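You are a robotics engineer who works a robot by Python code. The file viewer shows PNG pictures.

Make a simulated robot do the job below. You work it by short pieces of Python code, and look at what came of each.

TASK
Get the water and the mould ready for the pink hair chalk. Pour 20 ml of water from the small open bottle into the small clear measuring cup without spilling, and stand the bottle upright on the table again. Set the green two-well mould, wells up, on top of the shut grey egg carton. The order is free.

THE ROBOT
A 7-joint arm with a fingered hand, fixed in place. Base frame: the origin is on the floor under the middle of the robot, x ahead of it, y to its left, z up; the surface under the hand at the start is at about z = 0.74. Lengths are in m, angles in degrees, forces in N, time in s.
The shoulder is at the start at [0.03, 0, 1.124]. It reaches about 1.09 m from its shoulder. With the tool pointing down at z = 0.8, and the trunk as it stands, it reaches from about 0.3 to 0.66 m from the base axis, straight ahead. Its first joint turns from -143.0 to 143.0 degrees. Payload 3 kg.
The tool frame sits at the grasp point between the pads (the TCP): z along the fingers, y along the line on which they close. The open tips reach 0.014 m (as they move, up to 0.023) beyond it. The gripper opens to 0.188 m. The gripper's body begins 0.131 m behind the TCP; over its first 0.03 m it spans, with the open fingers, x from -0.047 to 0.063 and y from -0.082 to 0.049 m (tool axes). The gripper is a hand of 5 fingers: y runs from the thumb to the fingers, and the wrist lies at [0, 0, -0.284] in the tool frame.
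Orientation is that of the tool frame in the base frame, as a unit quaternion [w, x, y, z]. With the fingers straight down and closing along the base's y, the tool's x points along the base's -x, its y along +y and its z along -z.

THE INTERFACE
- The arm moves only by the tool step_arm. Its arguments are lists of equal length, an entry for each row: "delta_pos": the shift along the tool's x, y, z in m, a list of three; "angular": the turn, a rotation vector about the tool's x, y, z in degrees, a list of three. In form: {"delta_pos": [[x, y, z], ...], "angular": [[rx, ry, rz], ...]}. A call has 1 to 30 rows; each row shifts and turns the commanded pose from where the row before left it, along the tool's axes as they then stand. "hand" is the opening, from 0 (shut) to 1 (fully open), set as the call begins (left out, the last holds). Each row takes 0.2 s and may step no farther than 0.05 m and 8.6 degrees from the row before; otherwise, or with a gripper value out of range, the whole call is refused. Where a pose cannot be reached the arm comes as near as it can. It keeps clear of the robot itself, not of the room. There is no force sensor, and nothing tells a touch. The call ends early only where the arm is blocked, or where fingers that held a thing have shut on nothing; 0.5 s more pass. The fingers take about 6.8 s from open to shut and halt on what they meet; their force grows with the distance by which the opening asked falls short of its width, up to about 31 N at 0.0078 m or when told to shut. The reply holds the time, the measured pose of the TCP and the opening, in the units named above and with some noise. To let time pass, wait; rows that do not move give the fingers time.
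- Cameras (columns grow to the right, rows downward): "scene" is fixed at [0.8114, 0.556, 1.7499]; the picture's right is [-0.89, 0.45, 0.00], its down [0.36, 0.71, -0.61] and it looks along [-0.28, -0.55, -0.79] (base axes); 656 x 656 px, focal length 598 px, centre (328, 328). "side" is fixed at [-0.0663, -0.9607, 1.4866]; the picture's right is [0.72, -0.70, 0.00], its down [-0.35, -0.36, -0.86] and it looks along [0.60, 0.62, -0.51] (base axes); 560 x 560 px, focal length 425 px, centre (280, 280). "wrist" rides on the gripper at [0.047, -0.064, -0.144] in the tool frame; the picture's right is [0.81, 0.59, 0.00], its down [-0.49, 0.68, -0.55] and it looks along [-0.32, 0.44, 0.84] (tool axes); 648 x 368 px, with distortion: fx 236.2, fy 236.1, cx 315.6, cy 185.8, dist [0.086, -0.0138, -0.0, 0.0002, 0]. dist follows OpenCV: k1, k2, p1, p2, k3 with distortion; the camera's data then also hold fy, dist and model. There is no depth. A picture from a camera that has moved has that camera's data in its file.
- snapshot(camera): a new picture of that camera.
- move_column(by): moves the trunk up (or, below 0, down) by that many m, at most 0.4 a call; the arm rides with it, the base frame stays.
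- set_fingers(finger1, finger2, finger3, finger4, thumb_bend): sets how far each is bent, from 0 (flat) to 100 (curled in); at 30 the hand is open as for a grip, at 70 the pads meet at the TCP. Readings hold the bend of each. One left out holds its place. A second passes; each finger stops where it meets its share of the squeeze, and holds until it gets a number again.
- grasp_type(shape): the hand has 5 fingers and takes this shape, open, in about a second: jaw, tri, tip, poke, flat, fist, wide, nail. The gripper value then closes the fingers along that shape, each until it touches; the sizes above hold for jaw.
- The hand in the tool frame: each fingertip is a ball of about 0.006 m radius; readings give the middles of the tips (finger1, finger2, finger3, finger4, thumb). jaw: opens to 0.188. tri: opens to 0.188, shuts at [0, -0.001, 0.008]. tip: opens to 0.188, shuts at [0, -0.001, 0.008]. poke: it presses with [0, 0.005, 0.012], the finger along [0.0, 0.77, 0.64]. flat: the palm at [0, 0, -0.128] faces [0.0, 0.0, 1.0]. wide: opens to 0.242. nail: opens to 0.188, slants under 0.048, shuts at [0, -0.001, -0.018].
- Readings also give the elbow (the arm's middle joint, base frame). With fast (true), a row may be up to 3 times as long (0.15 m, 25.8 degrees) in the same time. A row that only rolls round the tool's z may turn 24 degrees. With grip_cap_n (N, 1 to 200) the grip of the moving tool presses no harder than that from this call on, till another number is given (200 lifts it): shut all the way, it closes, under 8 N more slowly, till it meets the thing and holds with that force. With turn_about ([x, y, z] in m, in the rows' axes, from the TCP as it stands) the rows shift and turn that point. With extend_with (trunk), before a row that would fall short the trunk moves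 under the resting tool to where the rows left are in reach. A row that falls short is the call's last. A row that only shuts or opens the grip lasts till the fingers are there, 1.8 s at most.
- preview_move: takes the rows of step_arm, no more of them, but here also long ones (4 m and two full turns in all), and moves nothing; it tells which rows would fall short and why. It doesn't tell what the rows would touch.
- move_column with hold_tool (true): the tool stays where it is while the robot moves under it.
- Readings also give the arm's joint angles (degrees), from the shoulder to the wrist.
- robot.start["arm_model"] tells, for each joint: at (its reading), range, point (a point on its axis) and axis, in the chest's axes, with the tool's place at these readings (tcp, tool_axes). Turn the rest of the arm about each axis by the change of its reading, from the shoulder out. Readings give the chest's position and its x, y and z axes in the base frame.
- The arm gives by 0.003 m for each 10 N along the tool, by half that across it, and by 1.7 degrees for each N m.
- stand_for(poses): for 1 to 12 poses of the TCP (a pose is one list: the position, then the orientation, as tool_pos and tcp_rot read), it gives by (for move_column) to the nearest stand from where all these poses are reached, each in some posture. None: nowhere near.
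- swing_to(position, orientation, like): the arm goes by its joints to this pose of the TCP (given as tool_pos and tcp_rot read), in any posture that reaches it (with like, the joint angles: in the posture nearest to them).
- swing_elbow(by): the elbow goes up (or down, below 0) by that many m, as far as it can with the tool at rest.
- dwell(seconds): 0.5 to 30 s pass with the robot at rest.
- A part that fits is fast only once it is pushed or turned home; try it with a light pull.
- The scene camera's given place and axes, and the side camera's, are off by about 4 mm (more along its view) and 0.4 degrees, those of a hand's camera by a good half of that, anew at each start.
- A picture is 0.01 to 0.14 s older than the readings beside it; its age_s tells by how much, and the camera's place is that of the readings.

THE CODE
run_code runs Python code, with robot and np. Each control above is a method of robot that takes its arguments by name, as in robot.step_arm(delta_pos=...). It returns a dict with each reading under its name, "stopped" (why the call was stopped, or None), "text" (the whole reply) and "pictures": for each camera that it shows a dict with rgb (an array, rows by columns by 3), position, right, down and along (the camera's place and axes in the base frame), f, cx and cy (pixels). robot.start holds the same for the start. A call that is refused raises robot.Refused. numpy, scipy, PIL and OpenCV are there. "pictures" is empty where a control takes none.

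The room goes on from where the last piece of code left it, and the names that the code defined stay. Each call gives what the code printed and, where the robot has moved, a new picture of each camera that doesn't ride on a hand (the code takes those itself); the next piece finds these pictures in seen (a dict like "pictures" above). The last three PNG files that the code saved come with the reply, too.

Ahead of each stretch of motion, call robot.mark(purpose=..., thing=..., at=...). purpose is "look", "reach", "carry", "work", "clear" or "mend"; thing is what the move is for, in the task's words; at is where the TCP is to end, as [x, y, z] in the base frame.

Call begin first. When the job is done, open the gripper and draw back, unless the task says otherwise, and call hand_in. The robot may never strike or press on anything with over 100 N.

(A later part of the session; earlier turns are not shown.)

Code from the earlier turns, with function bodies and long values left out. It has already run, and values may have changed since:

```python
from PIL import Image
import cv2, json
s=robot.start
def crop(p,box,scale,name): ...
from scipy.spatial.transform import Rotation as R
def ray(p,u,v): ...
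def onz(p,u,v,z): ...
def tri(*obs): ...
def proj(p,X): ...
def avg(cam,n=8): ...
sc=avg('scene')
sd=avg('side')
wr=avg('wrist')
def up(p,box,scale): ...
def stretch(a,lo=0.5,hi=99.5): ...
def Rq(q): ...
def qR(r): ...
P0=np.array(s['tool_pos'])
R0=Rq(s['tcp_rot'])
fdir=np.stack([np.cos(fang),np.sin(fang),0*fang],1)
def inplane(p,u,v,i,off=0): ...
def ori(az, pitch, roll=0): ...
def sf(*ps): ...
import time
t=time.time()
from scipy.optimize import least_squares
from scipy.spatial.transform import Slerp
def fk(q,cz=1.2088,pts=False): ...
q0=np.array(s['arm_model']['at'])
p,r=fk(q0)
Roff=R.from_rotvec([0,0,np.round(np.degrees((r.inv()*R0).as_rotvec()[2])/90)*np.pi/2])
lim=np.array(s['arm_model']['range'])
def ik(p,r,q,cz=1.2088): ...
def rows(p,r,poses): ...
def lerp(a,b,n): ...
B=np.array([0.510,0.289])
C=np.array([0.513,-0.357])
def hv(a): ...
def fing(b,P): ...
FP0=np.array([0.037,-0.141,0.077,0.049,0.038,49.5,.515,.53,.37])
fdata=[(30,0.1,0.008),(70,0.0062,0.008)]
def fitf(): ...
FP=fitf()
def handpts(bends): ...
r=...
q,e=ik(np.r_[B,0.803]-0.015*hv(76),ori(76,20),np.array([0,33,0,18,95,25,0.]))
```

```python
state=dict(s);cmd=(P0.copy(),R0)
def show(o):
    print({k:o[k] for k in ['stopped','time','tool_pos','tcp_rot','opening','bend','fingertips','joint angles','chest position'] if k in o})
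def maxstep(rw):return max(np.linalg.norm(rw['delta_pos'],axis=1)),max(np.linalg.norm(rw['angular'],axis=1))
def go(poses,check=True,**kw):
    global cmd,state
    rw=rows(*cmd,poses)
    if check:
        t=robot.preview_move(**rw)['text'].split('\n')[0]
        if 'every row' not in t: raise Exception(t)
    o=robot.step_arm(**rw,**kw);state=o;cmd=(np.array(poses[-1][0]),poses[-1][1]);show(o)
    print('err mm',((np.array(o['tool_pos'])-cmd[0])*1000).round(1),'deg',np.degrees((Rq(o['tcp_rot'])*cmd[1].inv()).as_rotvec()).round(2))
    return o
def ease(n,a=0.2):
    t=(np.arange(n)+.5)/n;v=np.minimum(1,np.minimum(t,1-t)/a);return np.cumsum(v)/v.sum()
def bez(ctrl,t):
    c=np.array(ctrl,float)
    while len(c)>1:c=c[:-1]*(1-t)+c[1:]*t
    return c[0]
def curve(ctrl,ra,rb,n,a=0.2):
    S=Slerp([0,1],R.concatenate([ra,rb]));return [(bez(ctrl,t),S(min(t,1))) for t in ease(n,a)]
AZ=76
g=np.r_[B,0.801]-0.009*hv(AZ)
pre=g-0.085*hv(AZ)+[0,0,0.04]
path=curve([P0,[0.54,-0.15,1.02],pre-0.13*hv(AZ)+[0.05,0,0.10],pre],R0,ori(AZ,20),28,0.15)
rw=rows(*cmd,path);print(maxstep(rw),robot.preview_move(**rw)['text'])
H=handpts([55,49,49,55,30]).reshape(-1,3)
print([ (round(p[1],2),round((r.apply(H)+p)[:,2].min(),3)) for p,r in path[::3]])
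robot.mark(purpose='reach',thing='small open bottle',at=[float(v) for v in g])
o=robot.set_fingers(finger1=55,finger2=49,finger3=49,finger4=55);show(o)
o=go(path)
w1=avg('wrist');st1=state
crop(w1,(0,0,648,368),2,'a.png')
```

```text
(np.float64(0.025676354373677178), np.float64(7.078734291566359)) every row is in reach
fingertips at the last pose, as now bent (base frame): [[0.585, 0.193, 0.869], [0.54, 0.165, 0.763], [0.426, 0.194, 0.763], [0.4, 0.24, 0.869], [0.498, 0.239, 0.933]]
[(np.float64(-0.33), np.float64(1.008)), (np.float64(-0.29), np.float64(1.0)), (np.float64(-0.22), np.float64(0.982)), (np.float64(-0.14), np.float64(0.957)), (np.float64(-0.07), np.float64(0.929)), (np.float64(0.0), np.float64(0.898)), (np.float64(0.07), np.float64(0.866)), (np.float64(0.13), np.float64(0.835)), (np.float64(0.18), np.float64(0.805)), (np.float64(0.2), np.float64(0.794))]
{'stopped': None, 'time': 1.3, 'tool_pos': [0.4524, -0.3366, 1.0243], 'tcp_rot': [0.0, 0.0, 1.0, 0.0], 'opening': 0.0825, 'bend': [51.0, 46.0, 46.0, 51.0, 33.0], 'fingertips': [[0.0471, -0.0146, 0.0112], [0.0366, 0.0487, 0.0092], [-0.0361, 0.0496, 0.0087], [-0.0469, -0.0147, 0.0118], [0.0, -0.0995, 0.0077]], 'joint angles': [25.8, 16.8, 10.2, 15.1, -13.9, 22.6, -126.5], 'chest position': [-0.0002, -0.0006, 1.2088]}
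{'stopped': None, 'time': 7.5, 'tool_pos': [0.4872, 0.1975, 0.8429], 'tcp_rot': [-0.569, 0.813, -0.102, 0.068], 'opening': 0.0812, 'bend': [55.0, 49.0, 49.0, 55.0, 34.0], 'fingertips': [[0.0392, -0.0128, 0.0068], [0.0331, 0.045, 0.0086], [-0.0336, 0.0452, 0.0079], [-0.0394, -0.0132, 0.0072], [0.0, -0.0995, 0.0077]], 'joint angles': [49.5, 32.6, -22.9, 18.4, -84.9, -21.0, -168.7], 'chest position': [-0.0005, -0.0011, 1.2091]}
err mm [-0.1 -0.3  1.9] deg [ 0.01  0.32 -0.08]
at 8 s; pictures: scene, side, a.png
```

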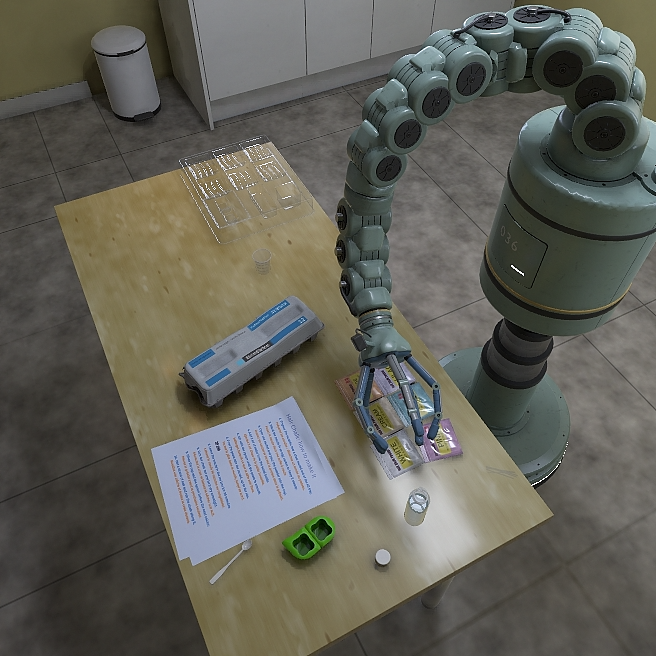

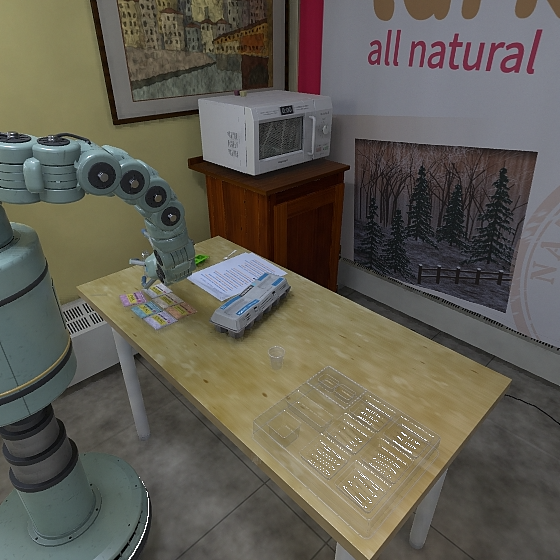

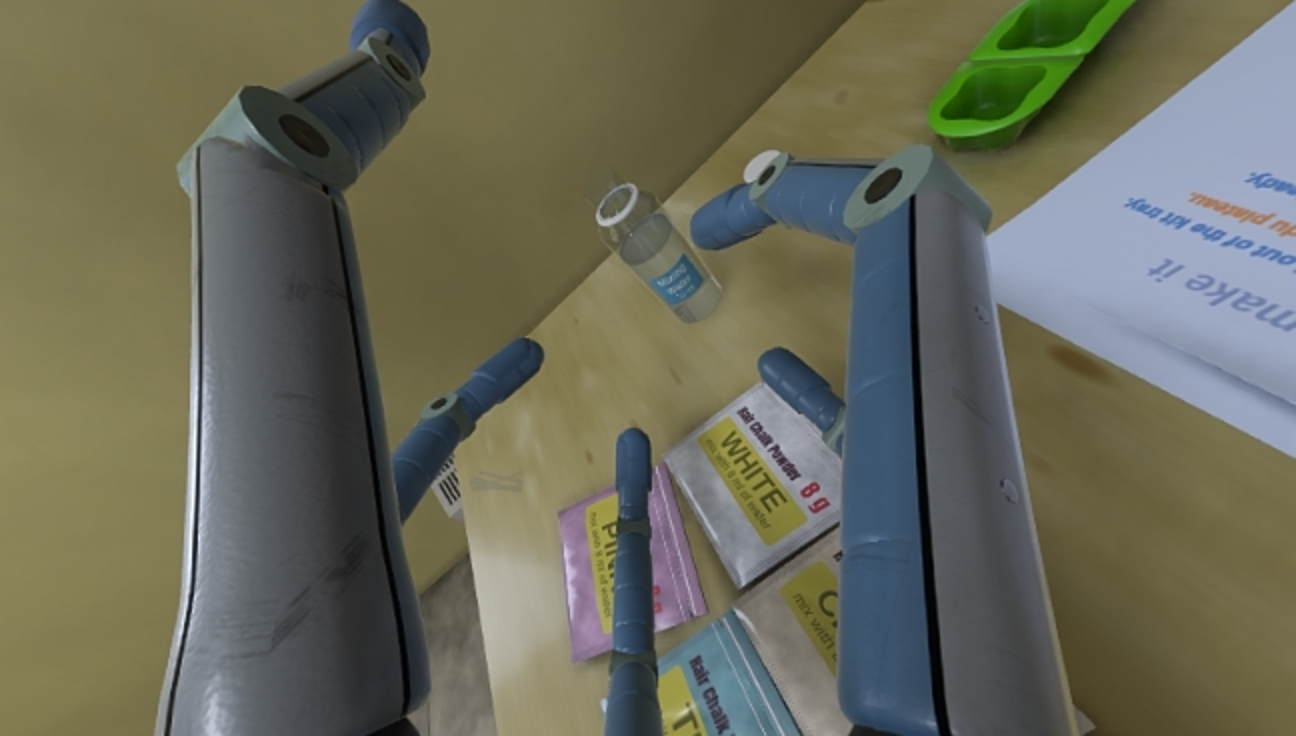

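```python
sc1=avg('scene');sd1=avg('side')
def circ(c,rad,n=60,rot=None):
    t=np.linspace(0,2*np.pi,n);x=np.stack([rad*np.cos(t),rad*np.sin(t),0*t],1)
    return (rot.apply(x) if rot is not None else x)+np.array(c)
def overlay(p,box,scale,items,name=None,st=False):
    im=up(p,box,scale)
    if st: im=stretch(im)
    im=np.ascontiguousarray(im)
    for X,col in items:
        for u in (proj(p,X)-box[:2])*scale: cv2.circle(im,(int(round(u[0])),int(round(u[1]))),1,col,-1)
    if name:Image.fromarray(im).save(name)
    return im
def ball(p,c,rad):
    d=c-np.array(p['position']);d/=np.linalg.norm(d);return circ(c,rad,24,R.align_vectors([d],[[0,0,1]])[0])
def wtips(st):return Rq(st['tcp_rot']).apply(np.array(st['fingertips']))+st['tool_pos']
overlay(w1,(235,70,425,240),6,[(ball(w1,t,.006),(255,0,0)) for t in wtips(st1)]+[(circ([*B,z],.018),(255,255,0)) for z in(.74,)],'a.png')
overlay(w1,(280,75,372,170),11,[],'b.png',st=True)
overlay(sc1,(350,400,460,535),8,[(ball(sc1,t,.006),(255,0,0)) for t in wtips(st1)]+[(circ([*B,z],.018),(255,255,0)) for z in(.74,)],'c.png')
print({k:v for k,v in w1.items() if k!='rgb'})
```

```text
{'position': array([0.505 , 0.0765, 0.95  ]), 'right': array([ 0.7335, -0.3926, -0.5548]), 'down': array([-0.6611, -0.6018, -0.4482]), 'along': array([-0.1578,  0.6955, -0.701 ]), 'f': 236.2, 'cx': 315.6, 'cy': 185.8, 'fy': 236.1, 'dist': array([ 0.086 , -0.0138, -0.    ,  0.0002,  0.    ]), 'model': 'radial', 'age_s': 0.087}
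at 8 s; pictures: a.png, b.png, c.png
```

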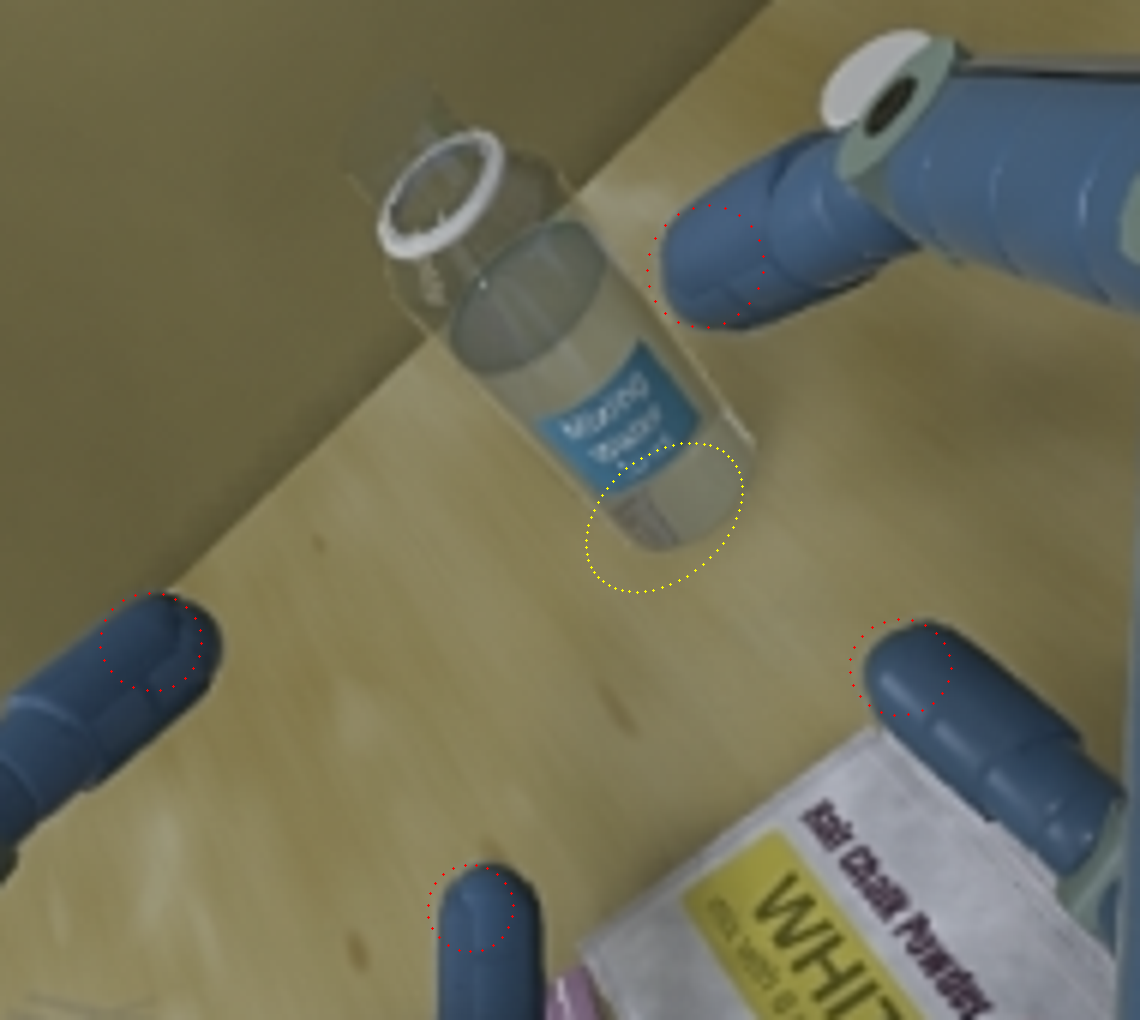

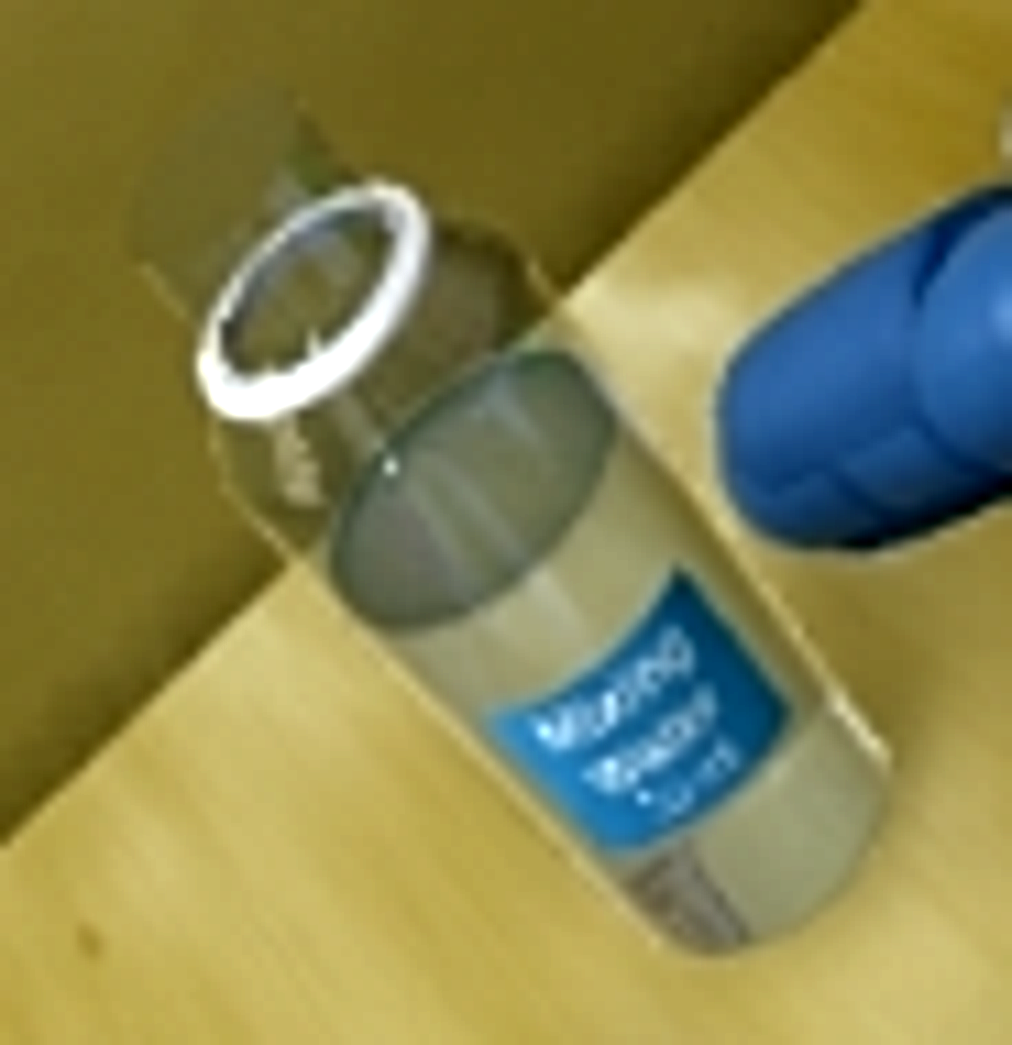

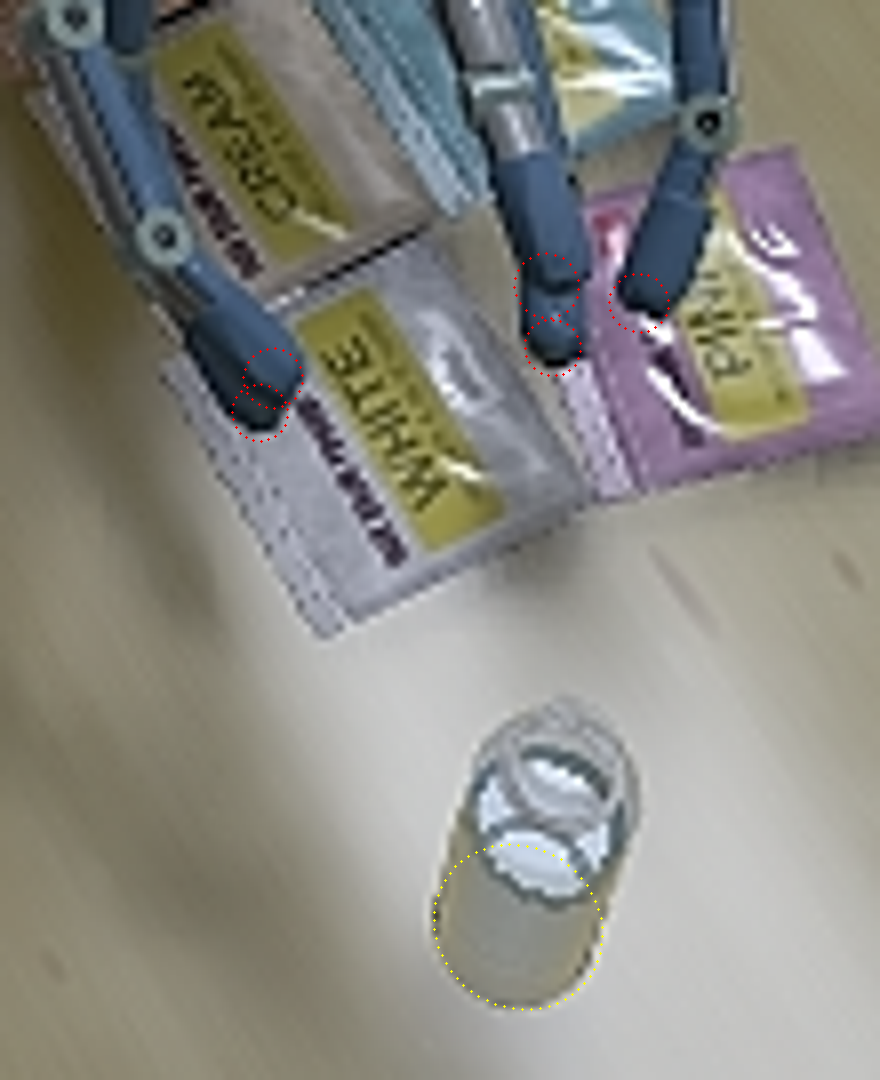

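```python
def ortho(p,x0,x1,y0,y1,z=0.74,res=0.001):
    xs=np.arange(x0,x1-1e-9,res)+res/2;ys=np.arange(y0,y1-1e-9,res)+res/2
    X,Y=np.meshgrid(xs,ys);Pw=np.stack([X.ravel(),Y.ravel(),np.full(X.size,z)],1)
    uv=proj(p,Pw).astype(np.float32)-0.5
    d=Pw-p['position'];bad=(d@p['along'])/np.linalg.norm(d,axis=1)<0.5;uv[bad]=-10
    return cv2.remap(p['rgb'],uv[:,0].reshape(X.shape),uv[:,1].reshape(X.shape),cv2.INTER_CUBIC)
Image.fromarray(np.hstack([ortho(p,0.28,0.85,-0.55,0.42) for p in(sc,sd,wr)])).save('a.png')
Image.fromarray(np.hstack([ortho(p,0.3,0.8,0.0,0.45,res=0.0007) for p in(sc,w1)])).save('b.png')
```

```text
at 8 s; pictures: a.png, b.png
```

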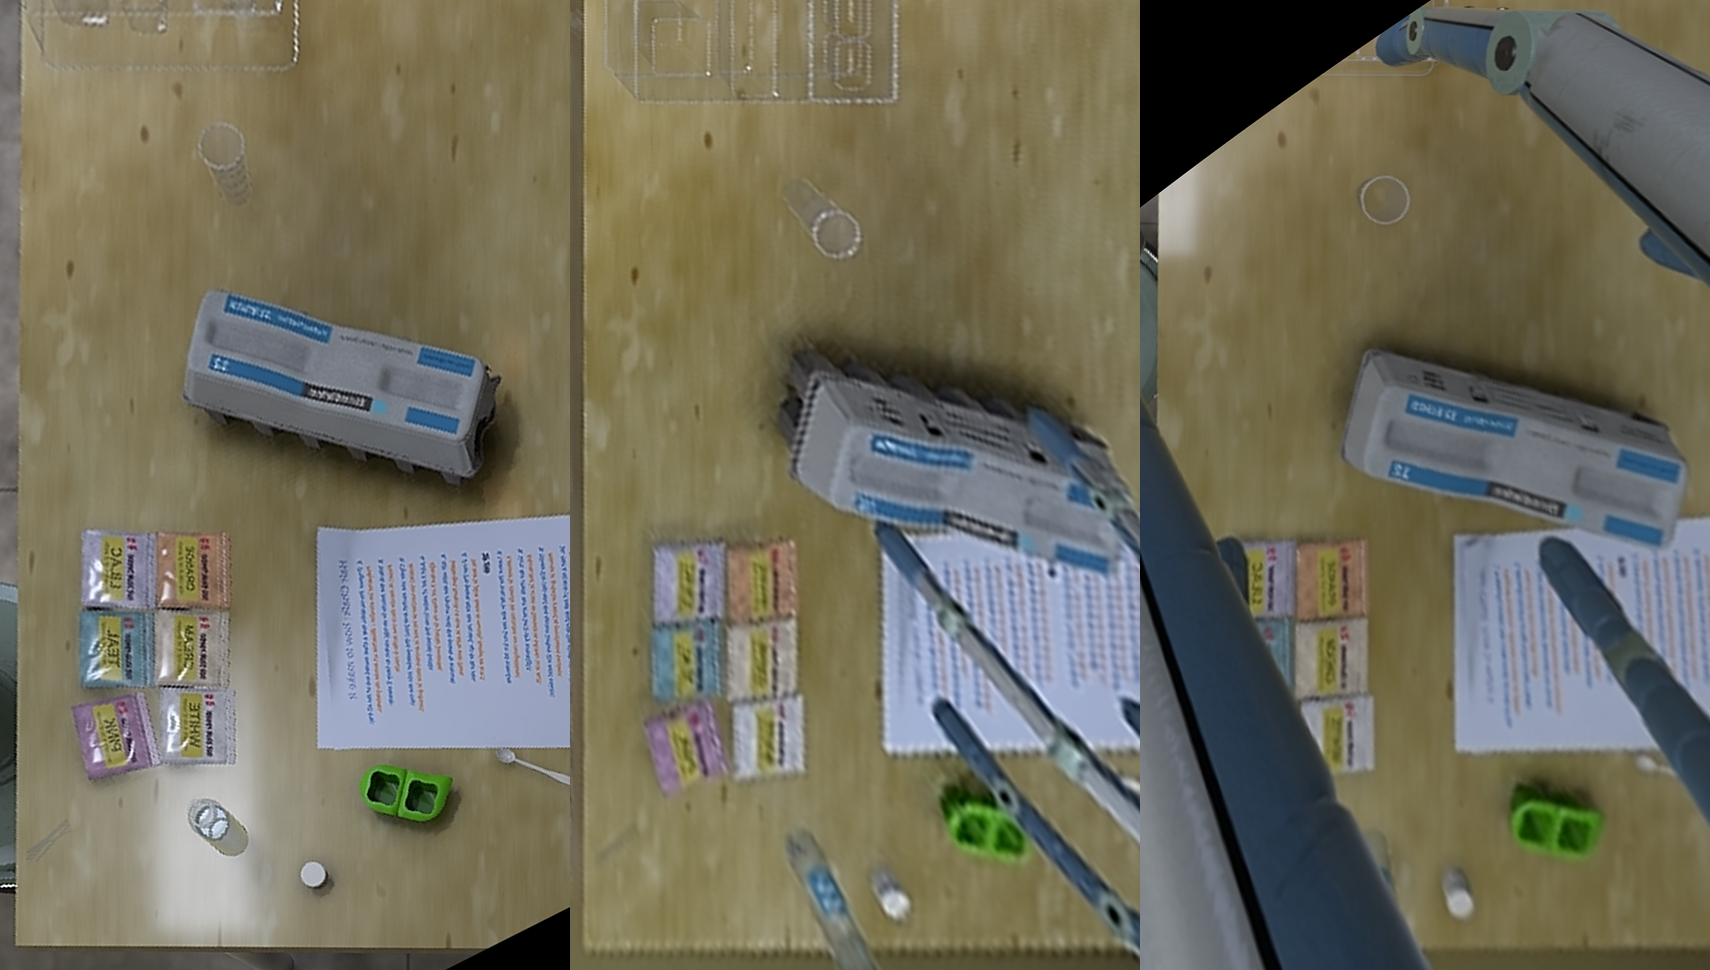

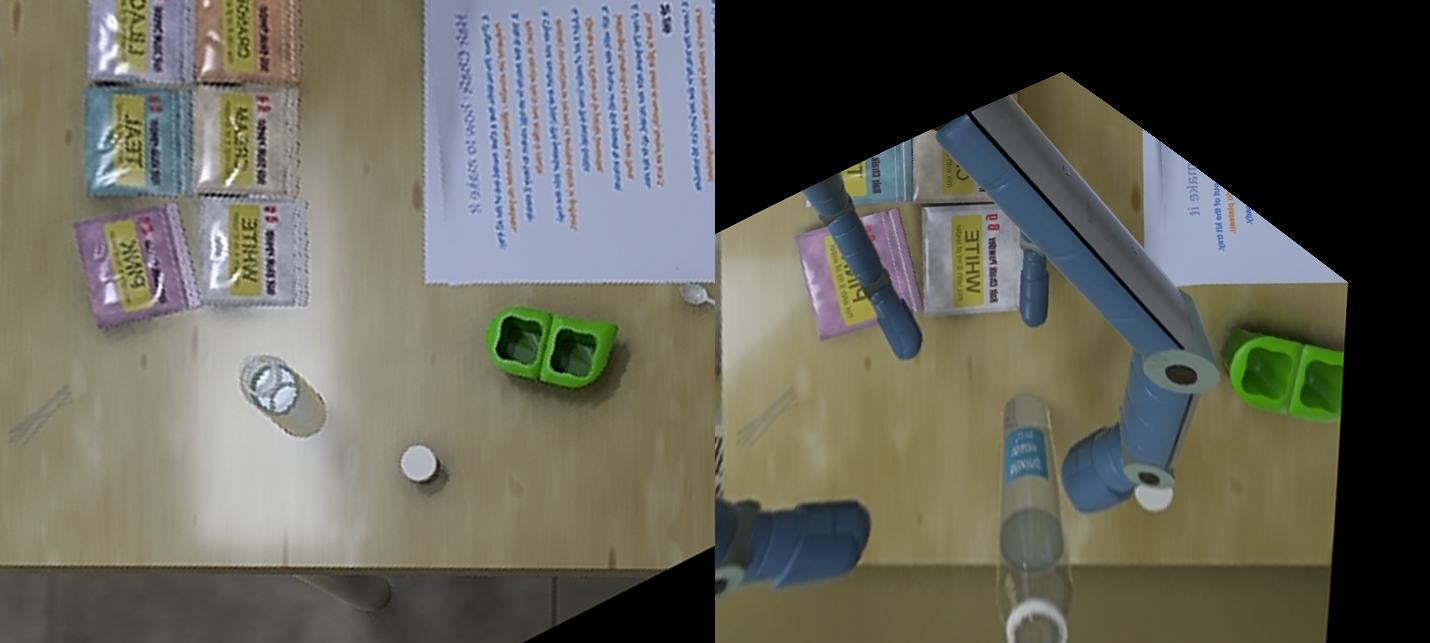

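```python
def oa(p,a,b):return proj(p,[0.28+a*.001,-0.55+b*.001,0.74])[0]
def ob(p,a,b):return proj(p,[0.3+a*.0007,b*.0007,0.74])[0]
sc['n']=sc1['n']=0;sd['n']=sd1['n']=1;wr['n']=w1['n']=2
feats=[ # (on table?, observations)
(1,[(sc,oa(sc,144.5,133.5)),(sd,oa(sd,138.5,140)),(wr,oa(wr,143,139.5))]),
(1,[(sc,oa(sc,70,269.5)),(sd,oa(sd,64.5,275)),(wr,oa(wr,68,274))]),
(1,[(sc,oa(sc,193.5,103.5)),(sd,oa(sd,187,110)),(wr,oa(wr,191.5,109.5))]),
(1,[(sc,oa(sc,453,150)),(sd,oa(sd,447,153))]),
(1,[(sc,oa(sc,317,528.5)),(wr,oa(wr,314.5,535))]),
(1,[(sc,oa(sc,318,748)),(sd,oa(sd,313,754)),(wr,oa(wr,316,752))]),
(1,[(sc,ob(sc,417,197)),(sd,oa(sd,306,693)),(wr,oa(wr,310,692)),(w1,ob(w1,421,199))]),
(1,[(sc,ob(sc,143.5,359)),(w1,np.array([235+319/6,70+543/6]))]),
(1,[(sc,ob(sc,515,487)),(w1,ob(w1,520,487))]),
(0,[(sc,np.array([244+252/14,242+190/14])),(sd,np.array([258+(763-504)/14,338+195/14])),(wr,np.array([259+(1263-1008)/14,85+276/14]))]),
(0,[(sc,np.array([160+722/5,220+481/5])),(sd,np.array([110+662/6,230+470/6])),(wr,np.array([712/2,412/2]))][:0] or [(sc,np.array([260+738/6,460+580/6])),(sd,np.array([125+631/16,240+341/16])),(wr,np.array([814/2,608.5/2])),(w1,np.array([235+882/6,70+80/6]))]),
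]
known=[]
T1=wtips(st1);T0=wtips(s)
for i,(a,b) in enumerate([(722,268),(915,669),(490,906),(171,641)]):known.append((w1,T1[i],np.array([235+a/6,70+b/6]),.7))
for i,(a,b) in enumerate([(273,368),(259,402),(553,338),(645,290)]):known.append((sc1,T1[i],np.array([350+a/8,400+b/8]),.5))
for i,(a,b) in {1:(730,855),2:(385,968),3:(138,792),4:(327,596)}.items():known.append((sc,T0[i],np.array([210+a/6,40+b/6]),.5))
for i,(a,b) in enumerate([(228,898),(120,742),(365,641),(633,707),(579,875)]):known.append((sd,T0[i],np.array([185+a/6,150+b/6]),.6))
known.append((wr,T0[2],np.array([634/2,512/2]),1))
def cor(p,x=None):
    x=CAL if x is None else x
    c=x[6*p['n']:6*p['n']+6];M=np.stack([p['right'],p['down'],p['along']],1)
    q=dict(p);q['position']=p['position']+M@c[:3];M=M@R.from_rotvec(c[3:]).as_matrix()
    q['right'],q['down'],q['along']=M.T;return q
sig=np.r_[[.004,.004,.007],[.007]*3,[.004,.004,.007],[.007]*3,[.0022,.0022,.004],[.004]*3]
def ba():
    X0=np.array([tri(*[(p,*u) for p,u in o])[0] for t,o in feats])
    def f(x):
        e=[x[:18]/sig,[(x[18]-.74)/.003]];X=x[19:].reshape(-1,3)
        for (t,o),P in zip(feats,X):
            if t:e.append([(P[2]-x[18])/.0003])
            for p,u in o:e.append((proj(cor(p,x),P)[0]-u)/.5)
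        for p,P,u,sg in known:e.append((proj(cor(p,x),P)[0]-u)/sg)
        return np.concatenate(e)
    return least_squares(f,np.r_[np.zeros(18),.74,X0.ravel()],x_scale=.001,loss='soft_l1')
o=ba();CAL=o.x[:18];ZT=o.x[18];print((CAL*1000).round(1).reshape(3,6),ZT,np.sqrt(np.mean(o.fun**2)),np.abs(o.fun).max());print(o.x[19:].reshape(-1,3).round(4))
cw1,csc,csd=cor(w1),cor(sc),cor(sd)
print('ring',tri((cw1,280+314/11,75+298/11),(csc,390+420/14,475+315/14)))
print('water',tri((cw1,280+473/11,75+490/11),(csc,390+400/14,475+395/14)))
print('base',onz(csc,390+342/14,475+575/14,ZT))
```

```text
[[-0.4  2.6  4.7 -0.3  1.2  3.1]
 [ 4.3  5.2 13.5  4.9 -0.3 -1.7]
 [-1.6 -0.6  0.4 -3.6 -1.8  1. ]] 0.7412472184982912 7.774744437440335 68.20770607886743
[[ 0.4251 -0.4106  0.7412]
 [ 0.3509 -0.2765  0.7412]
 [ 0.4733 -0.4405  0.7412]
 [ 0.7313 -0.3956  0.7412]
 [ 0.5974 -0.0175  0.7413]
 [ 0.5991  0.2001  0.7413]
 [ 0.5928  0.1403  0.7412]
 [ 0.4384  0.3062  0.7415]
 [ 0.6614  0.3414  0.7411]
 [ 0.5146 -0.3563  0.7857]
 [ 0.5989  0.3273  0.7537]]
ring (array([0.51519206, 0.29209894, 0.82751463]), [0.0004143443551494867, 0.000414344355149496])
water (array([0.51467614, 0.29169893, 0.80165061]), [0.0010200848215887836, 0.0010200848215888981])
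base [0.51295526 0.29098634 0.74124722]
at 8 s; pictures: none, as the robot has not moved
```

```python
feats[7]=(1,[(sc,ob(sc,143.5,359)),(w1,ob(w1,149,361))])
o=ba();CAL=o.x[:18];ZT=o.x[18];print((CAL*1000).round(1).reshape(3,6),ZT,np.sqrt(np.mean(o.fun**2)),np.abs(o.fun).max());print(o.x[19:].reshape(-1,3)[-2:].round(4))
cw1,csc,csd,cwr=cor(w1),cor(sc),cor(sd),cor(wr)
print('ring',tri((cw1,280+314/11,75+298/11),(csc,390+420/14,475+315/14)))
print('water',tri((cw1,280+473/11,75+490/11),(csc,390+400/14,475+395/14)))
print('base',onz(csc,390+342/14,475+575/14,ZT))
def fitcirc(obs,x0,fix={}):
    idx=[i for i in range(4) if i not in fix]
    def full(v):
        x=np.array(x0,float);x[idx]=v
        for i in fix:x[i]=fix[i]
        return x
    def f(v):
        x=full(v);e=[]
        for p,U in obs:
            c=proj(p,circ(x[:3],x[3],361));m=c.mean(0)
            for u in U:
                j=np.argmin(np.linalg.norm(c[:-1]-u,axis=1));t=c[j+1]-c[j];n=np.array([t[1],-t[0]])/np.linalg.norm(t);e.append(n@(u-c[j]))
        return np.array(e)
    o=least_squares(f,np.array(x0,float)[idx],x_scale=.001);return full(o.x).round(4),round(float(np.sqrt(np.mean(o.fun**2))),2)
def px(o,sca,L):return np.array(L,float)/sca+o
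Uw=px([280,75],11,[(328,570),(390,634),(470,610),(550,548),(600,470),(618,410),(555,347),(480,368),(400,432),(350,505)])
Us=px([390,475],14,[(262,370),(290,470),(400,540),(500,500),(537,410),(480,280),(400,252)])
print('water',fitcirc([(cw1,Uw),(csc,Us)],[*B,.8,.017]))
Ur=px([280,75],11,[(196,365),(245,420),(320,398),(395,325),(431,235),(385,180),(300,210),(230,285)])
B=np.array([0.5146,0.2918])
print('ring',fitcirc([(cw1,Ur)],[*B,.827,.013],{1:B[1]}))
prof=[(0,.018),(.06,.017),(.076,.018),(.086,.0125),(.099,.0105)]
a=overlay(cw1,(280,75,372,170),11,[(circ([*B,ZT+z],r),(255,0,0)) for z,r in prof],'a.png',st=True)
b=overlay(csc,(390,475,450,535),14,[(circ([*B,ZT+z],r),(255,0,0)) for z,r in prof],'b.png')
```

```text
[[-0.8  2.4  4.9 -0.4  1.6  3. ]
 [ 4.1  4.7 12.3  4.3  0.1 -1.2]
 [-1.7 -0.5  0.4 -2.7 -1.8  1.9]] 0.7407263559942029 0.5706536093022816 2.231466381810719
[[ 0.5145 -0.3565  0.7853]
 [ 0.599   0.3272  0.7537]]
ring (array([0.51527039, 0.29204001, 0.82761379]), [0.0004244225023527661, 0.00042442250235291733])
water (array([0.51474921, 0.29164847, 0.80176015]), [0.0010291671266068382, 0.0010291671266067768])
base [0.51281417 0.29078688 0.74072636]
water (array([0.5148, 0.2913, 0.8021, 0.0163]), 0.59)
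ring (array([0.5153, 0.2918, 0.8277, 0.013 ]), 0.18)
at 8 s; pictures: a.png, b.png
```

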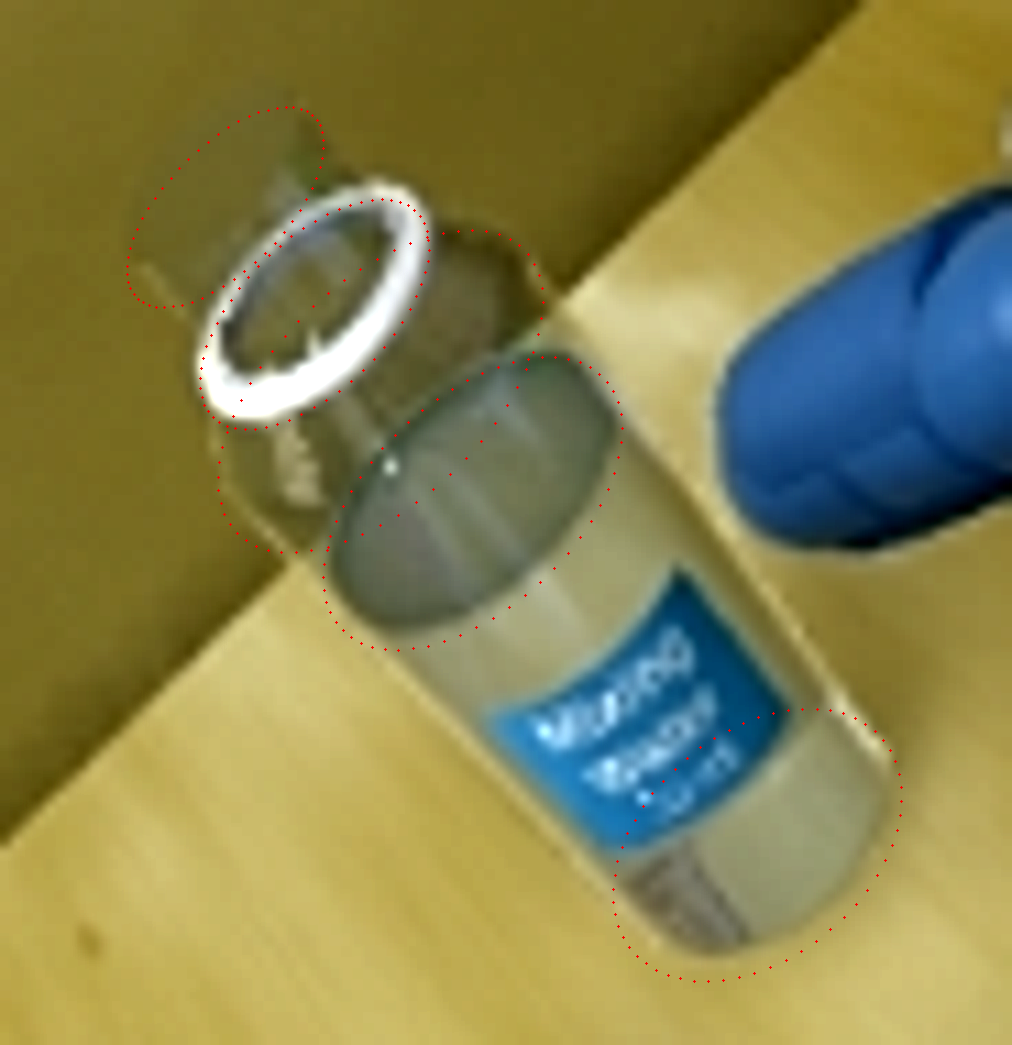

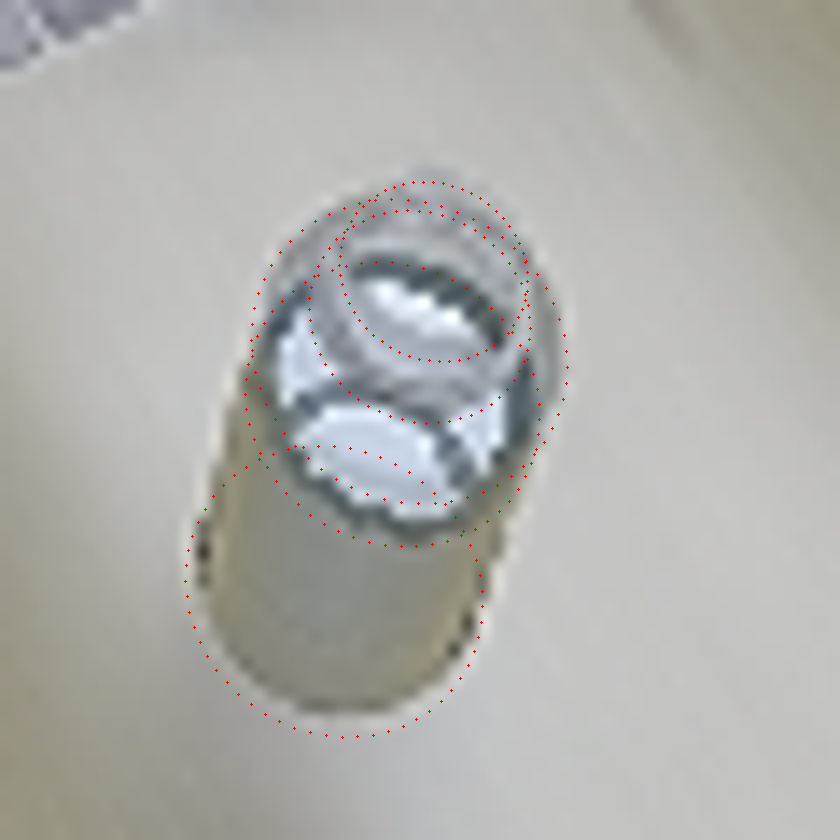

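```python
B=np.array([0.5148,0.2916])
def inplane2(p,st,u,v,i,off=0):
    P=np.array(st['tool_pos']);Rr=Rq(st['tcp_rot'])
    o,d=ray(p,u,v);o=Rr.inv().apply(o-P);d=Rr.inv().apply(d)
    n=np.cross(fdir[i],[0,0,1]); 
    if n@o<0:n=-n
    t=(off-o@n)/(d@n);x=o+t*d
    return np.round([x@fdir[i],x[2]],4)
csc1=cor(sc1)
print('f1',inplane2(cw1,st1,885/2,185/2,0,.008),inplane2(cw1,st1,767/2,176/2,0,.007),inplane2(csc1,st1,350+75/8,400+17/8,0,.008),inplane2(csc1,st1,350+165/8,400+237/8,0,.007))
print('thumb',inplane2(cw1,st1,304/2,136/2,4,.008),inplane2(cw1,st1,400/2,66/2,4,.007),'before',inplane2(cwr,s,315/2,143/2,4,.008),inplane2(cwr,s,364/2,27/2,4,.007))
print('f4',inplane2(cw1,st1,440/2,404/2,3,.007),inplane2(csc1,st1,350+708/8,400+121/8,3,.007))
for pt in (15,17,20):
    g=np.r_[B,0.804]
    pc=np.r_[C,0.82]+0.045*hv(12+90)
    way=[(g,ori(AZ,pt)),(g+[0,0,0.12],ori(AZ,pt)),([0.54,0,0.93],ori(45,pt)),(pc+[0,0,0.1],ori(12,pt)),(pc,ori(12,pt,90))]
    print(pt,robot.preview_move(**rows(*cmd,way))['text'].split('\n')[0],ik(g,ori(AZ,pt),np.array(state['joint angles'])))
```

```text
f1 [ 0.0706 -0.0703] [ 0.062  -0.0238] [ 0.0716 -0.069 ] [ 0.0625 -0.022 ]
thumb [ 0.0791 -0.0771] [ 0.0873 -0.0294] before [ 0.0793 -0.0786] [ 0.0954 -0.0334]
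f4 [ 0.061  -0.0233] [ 0.064  -0.0224]
15 every row is in reach (array([  26.25251215,   37.        ,  -12.3498392 ,   14.98218716,
        -83.27806536,  -21.60649738, -170.03040538]), np.float64(0.0023046046034909135))
17 every row is in reach (array([  32.734688  ,   37.        ,  -16.73211464,   14.81836113,
        -83.13197134,  -19.84826084, -168.24649993]), np.float64(0.0010932596687041403))
20 every row is in reach (array([  36.5914866 ,   36.39922797,  -20.20136286,   15.11250431,
        -81.55911825,  -18.28164338, -166.83948977]), np.float64(0.0004955852981830569))
at 8 s; pictures: scene, side
```

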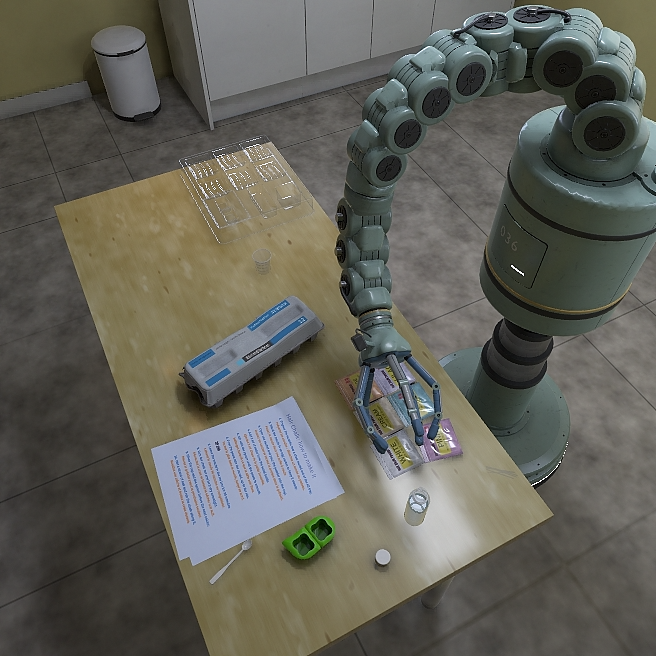

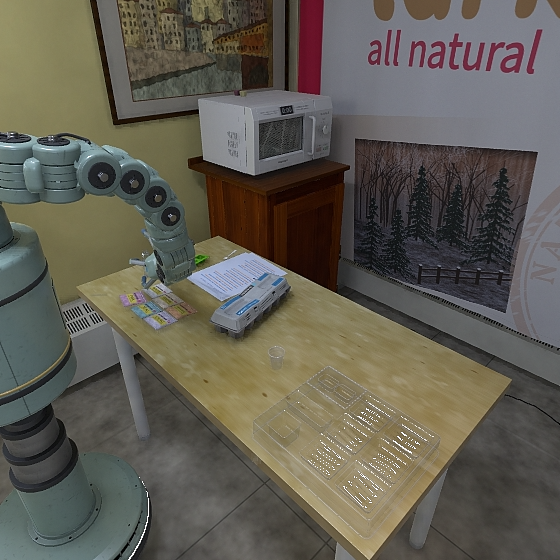

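```python
PT=17
g=np.r_[B,0.803]-0.0005*hv(AZ)
robot.mark(purpose='reach',thing='small open bottle',at=[float(v) for v in g])
path=curve([cmd[0],g-0.04*hv(AZ)+[0,0,0.012],g],cmd[1],ori(AZ,PT),8,0.35)
o=go(path,grip_cap_n=12)
def cam(name,n=6):
    p=avg(name,n);p['n']={'scene':0,'side':1,'wrist':2}[name];return cor(p)
w2=cam('wrist');s2=cam('scene');st2=state
prof=[(0,.0178),(.0613,.0163),(.076,.0178),(.087,.013),(.101,.010)]
it=lambda p:[(circ([*B,ZT+z],r),(255,255,0)) for z,r in prof]+[(ball(p,t,.006),(255,0,0)) for t in wtips(state)]
overlay(w2,(215,60,435,260),5,it(w2),'a.png')
overlay(s2,(365,440,465,540),9,it(s2),'b.png')
print((wtips(state)-np.r_[B,ZT])@np.stack([hv(AZ),hv(AZ-90),[0,0,1]],1))
```

```text
{'stopped': None, 'time': 9.6, 'tool_pos': [0.5173, 0.2933, 0.804], 'tcp_rot': [-0.591, 0.797, -0.1, 0.073], 'opening': 0.0812, 'bend': [55.0, 49.0, 49.0, 55.0, 34.0], 'fingertips': [[0.0392, -0.0128, 0.0068], [0.0331, 0.045, 0.0086], [-0.0336, 0.0452, 0.0079], [-0.0394, -0.0132, 0.0072], [0.0, -0.0995, 0.0077]], 'joint angles': [31.8, 36.9, -16.3, 14.9, -82.5, -20.0, -168.5], 'chest position': [-0.0001, -0.0004, 1.209]}
err mm [2.6 2.2 1. ] deg [ 0.13  0.08 -0.23]
[[ 0.01232698  0.04127315  0.07347254]
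 [-0.00272594  0.03501136  0.01765597]
 [-0.00319188 -0.03169085  0.01779068]
 [ 0.01313467 -0.03732366  0.0738835 ]
 [ 0.03854082  0.00232789  0.15623993]]
at 10 s; pictures: scene, side, a.png, b.png
```

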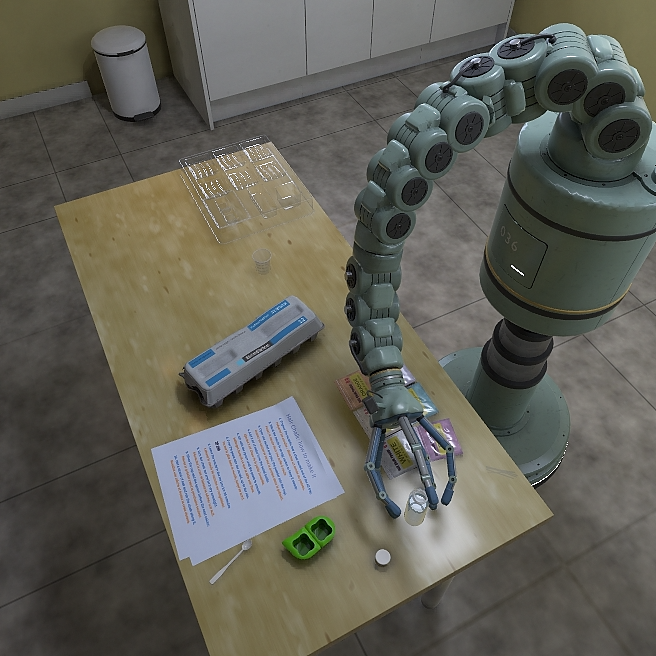

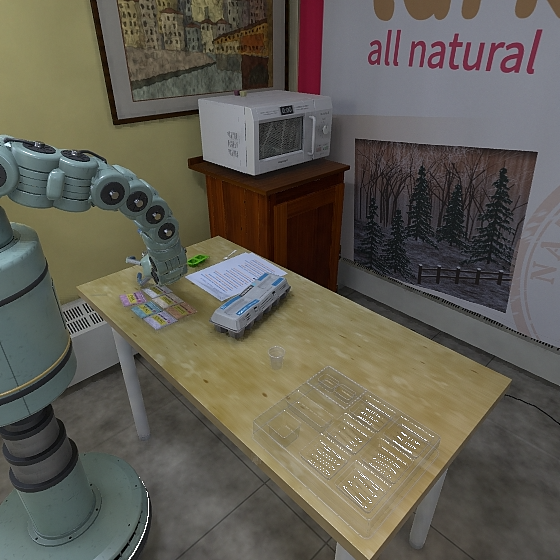

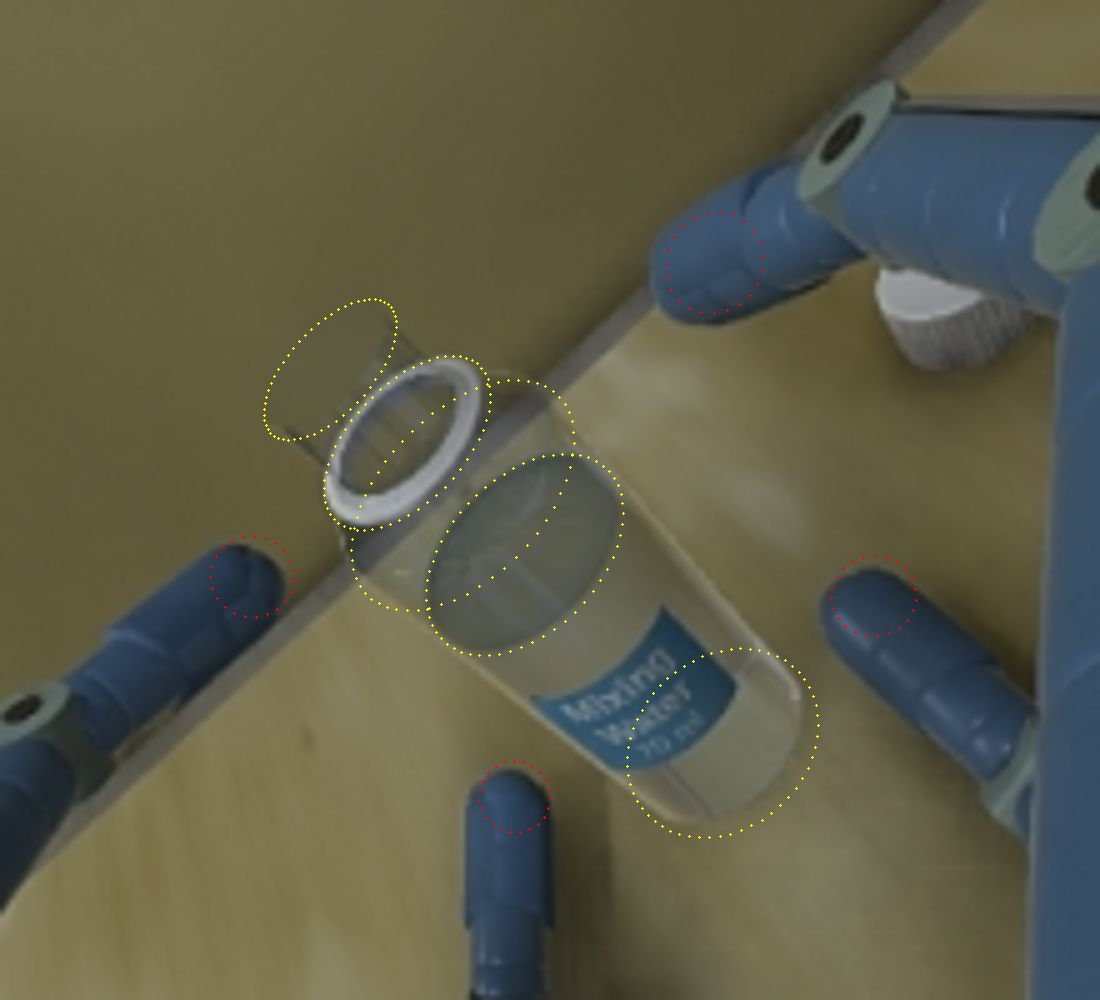

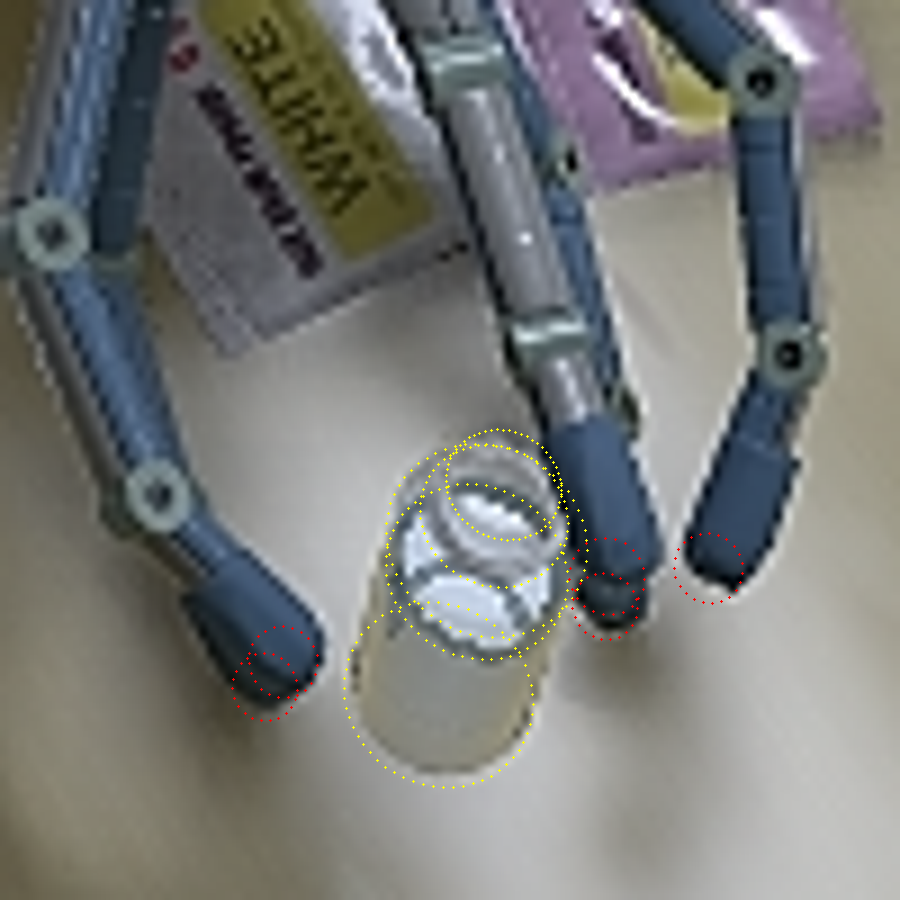

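```python
p=s['pictures']['wrist']
def camM(p):return R.from_matrix(np.stack([p['right'],p['down'],p['along']],1))
for p,st in[(s['pictures']['wrist'],s),(wr,s),(w1,st1)]:
    Rr=Rq(st['tcp_rot']);print(Rr.inv().apply(p['position']-st['tool_pos']).round(4),np.degrees((Rr.inv()*camM(p)).as_rotvec()).round(2))
p=s['pictures']['wrist'];MP=R0.inv().apply(p['position']-P0);MR=R0.inv()*camM(p)
def toolnow():
    p=robot.snapshot(camera='wrist')['pictures']['wrist'];r=camM(p)*MR.inv();return p['position']-r.apply(MP),r
for i in range(4):
    a,b=toolnow();print(a.round(4),np.degrees((b*cmd[1].inv()).as_rotvec()).round(2))
print(cmd[0],robot.snapshot(camera='wrist').keys())
```

```text
[ 0.0461 -0.0633 -0.145 ] [-31.98 -10.34  34.96]
[ 0.0461 -0.0633 -0.145 ] [-31.98 -10.34  34.96]
[ 0.0461 -0.0621 -0.143 ] [-31.92 -10.26  34.91]
[0.516  0.2937 0.8034] [ 0.12  0.13 -0.18]
[0.516  0.2937 0.8034] [ 0.12  0.13 -0.18]
[0.516  0.2937 0.8034] [ 0.12  0.13 -0.18]
[0.516  0.2937 0.8034] [ 0.12  0.13 -0.18]
[0.51467904 0.29111485 0.803     ] dict_keys(['stopped', 'text', 'taken', 'pictures'])
at 10 s; pictures: none, as the robot has not moved
```

```python
o=robot.set_fingers(finger1=65,finger2=58.5,finger3=58.5,finger4=65);state=o;show(o);print(o['text'])
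w3=cam('wrist');s3=cam('scene');st3=state
overlay(w3,(215,60,435,260),5,it(w3),'a.png')
overlay(s3,(365,440,465,540),9,it(s3),'b.png')
print((wtips(state)-np.r_[B,ZT])@np.stack([hv(AZ),hv(AZ-90),[0,0,1]],1))
```

```text
{'stopped': None, 'time': 10.8, 'tool_pos': [0.5173, 0.293, 0.8038], 'tcp_rot': [-0.59, 0.798, -0.1, 0.073], 'opening': 0.0811, 'bend': [63.0, 57.0, 57.0, 63.0, 34.0], 'fingertips': [[0.021, -0.0065, 0.0078], [0.0207, 0.0303, 0.008], [-0.0206, 0.0299, 0.0075], [-0.0206, -0.0066, 0.0081], [0.0, -0.0995, 0.0077]], 'joint angles': [31.9, 36.9, -16.4, 14.9, -82.5, -19.9, -168.5], 'chest position': [-0.0002, -0.0006, 1.209]}
time: 10.8
tool_pos: [0.5173, 0.293, 0.8038]
tcp_rot: [-0.59, 0.798, -0.1, 0.073]
opening: 0.0811
shape: fingers
bend: [63.0, 57.0, 57.0, 63.0, 34.0]
fingertips: [[0.021, -0.0065, 0.0078], [0.0207, 0.0303, 0.008], [-0.0206, 0.0299, 0.0075], [-0.0206, -0.0066, 0.0081], [0.0, -0.0995, 0.0077]]
joint angles: [31.9, 36.9, -16.4, 14.9, -82.5, -19.9, -168.5]
elbow: [0.3926, -0.0671, 1.0872]
trunk travel left (down, up): [-0.232, 0.258]
chest position: [-0.0002, -0.0006, 1.209]
chest axes: [[1.0, 0.0, 0.0], [0.0, 1.0, 0.0], [0.0, 0.0, 1.0]]
[[ 0.01124512  0.02312904  0.06696864]
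 [ 0.00064408  0.02273536  0.03172899]
 [ 0.00044356 -0.0185649   0.03231966]
 [ 0.01172259 -0.01846937  0.0670383 ]
 [ 0.03850779  0.0023673   0.1559389 ]]
at 11 s; pictures: scene, side, a.png, b.png
```

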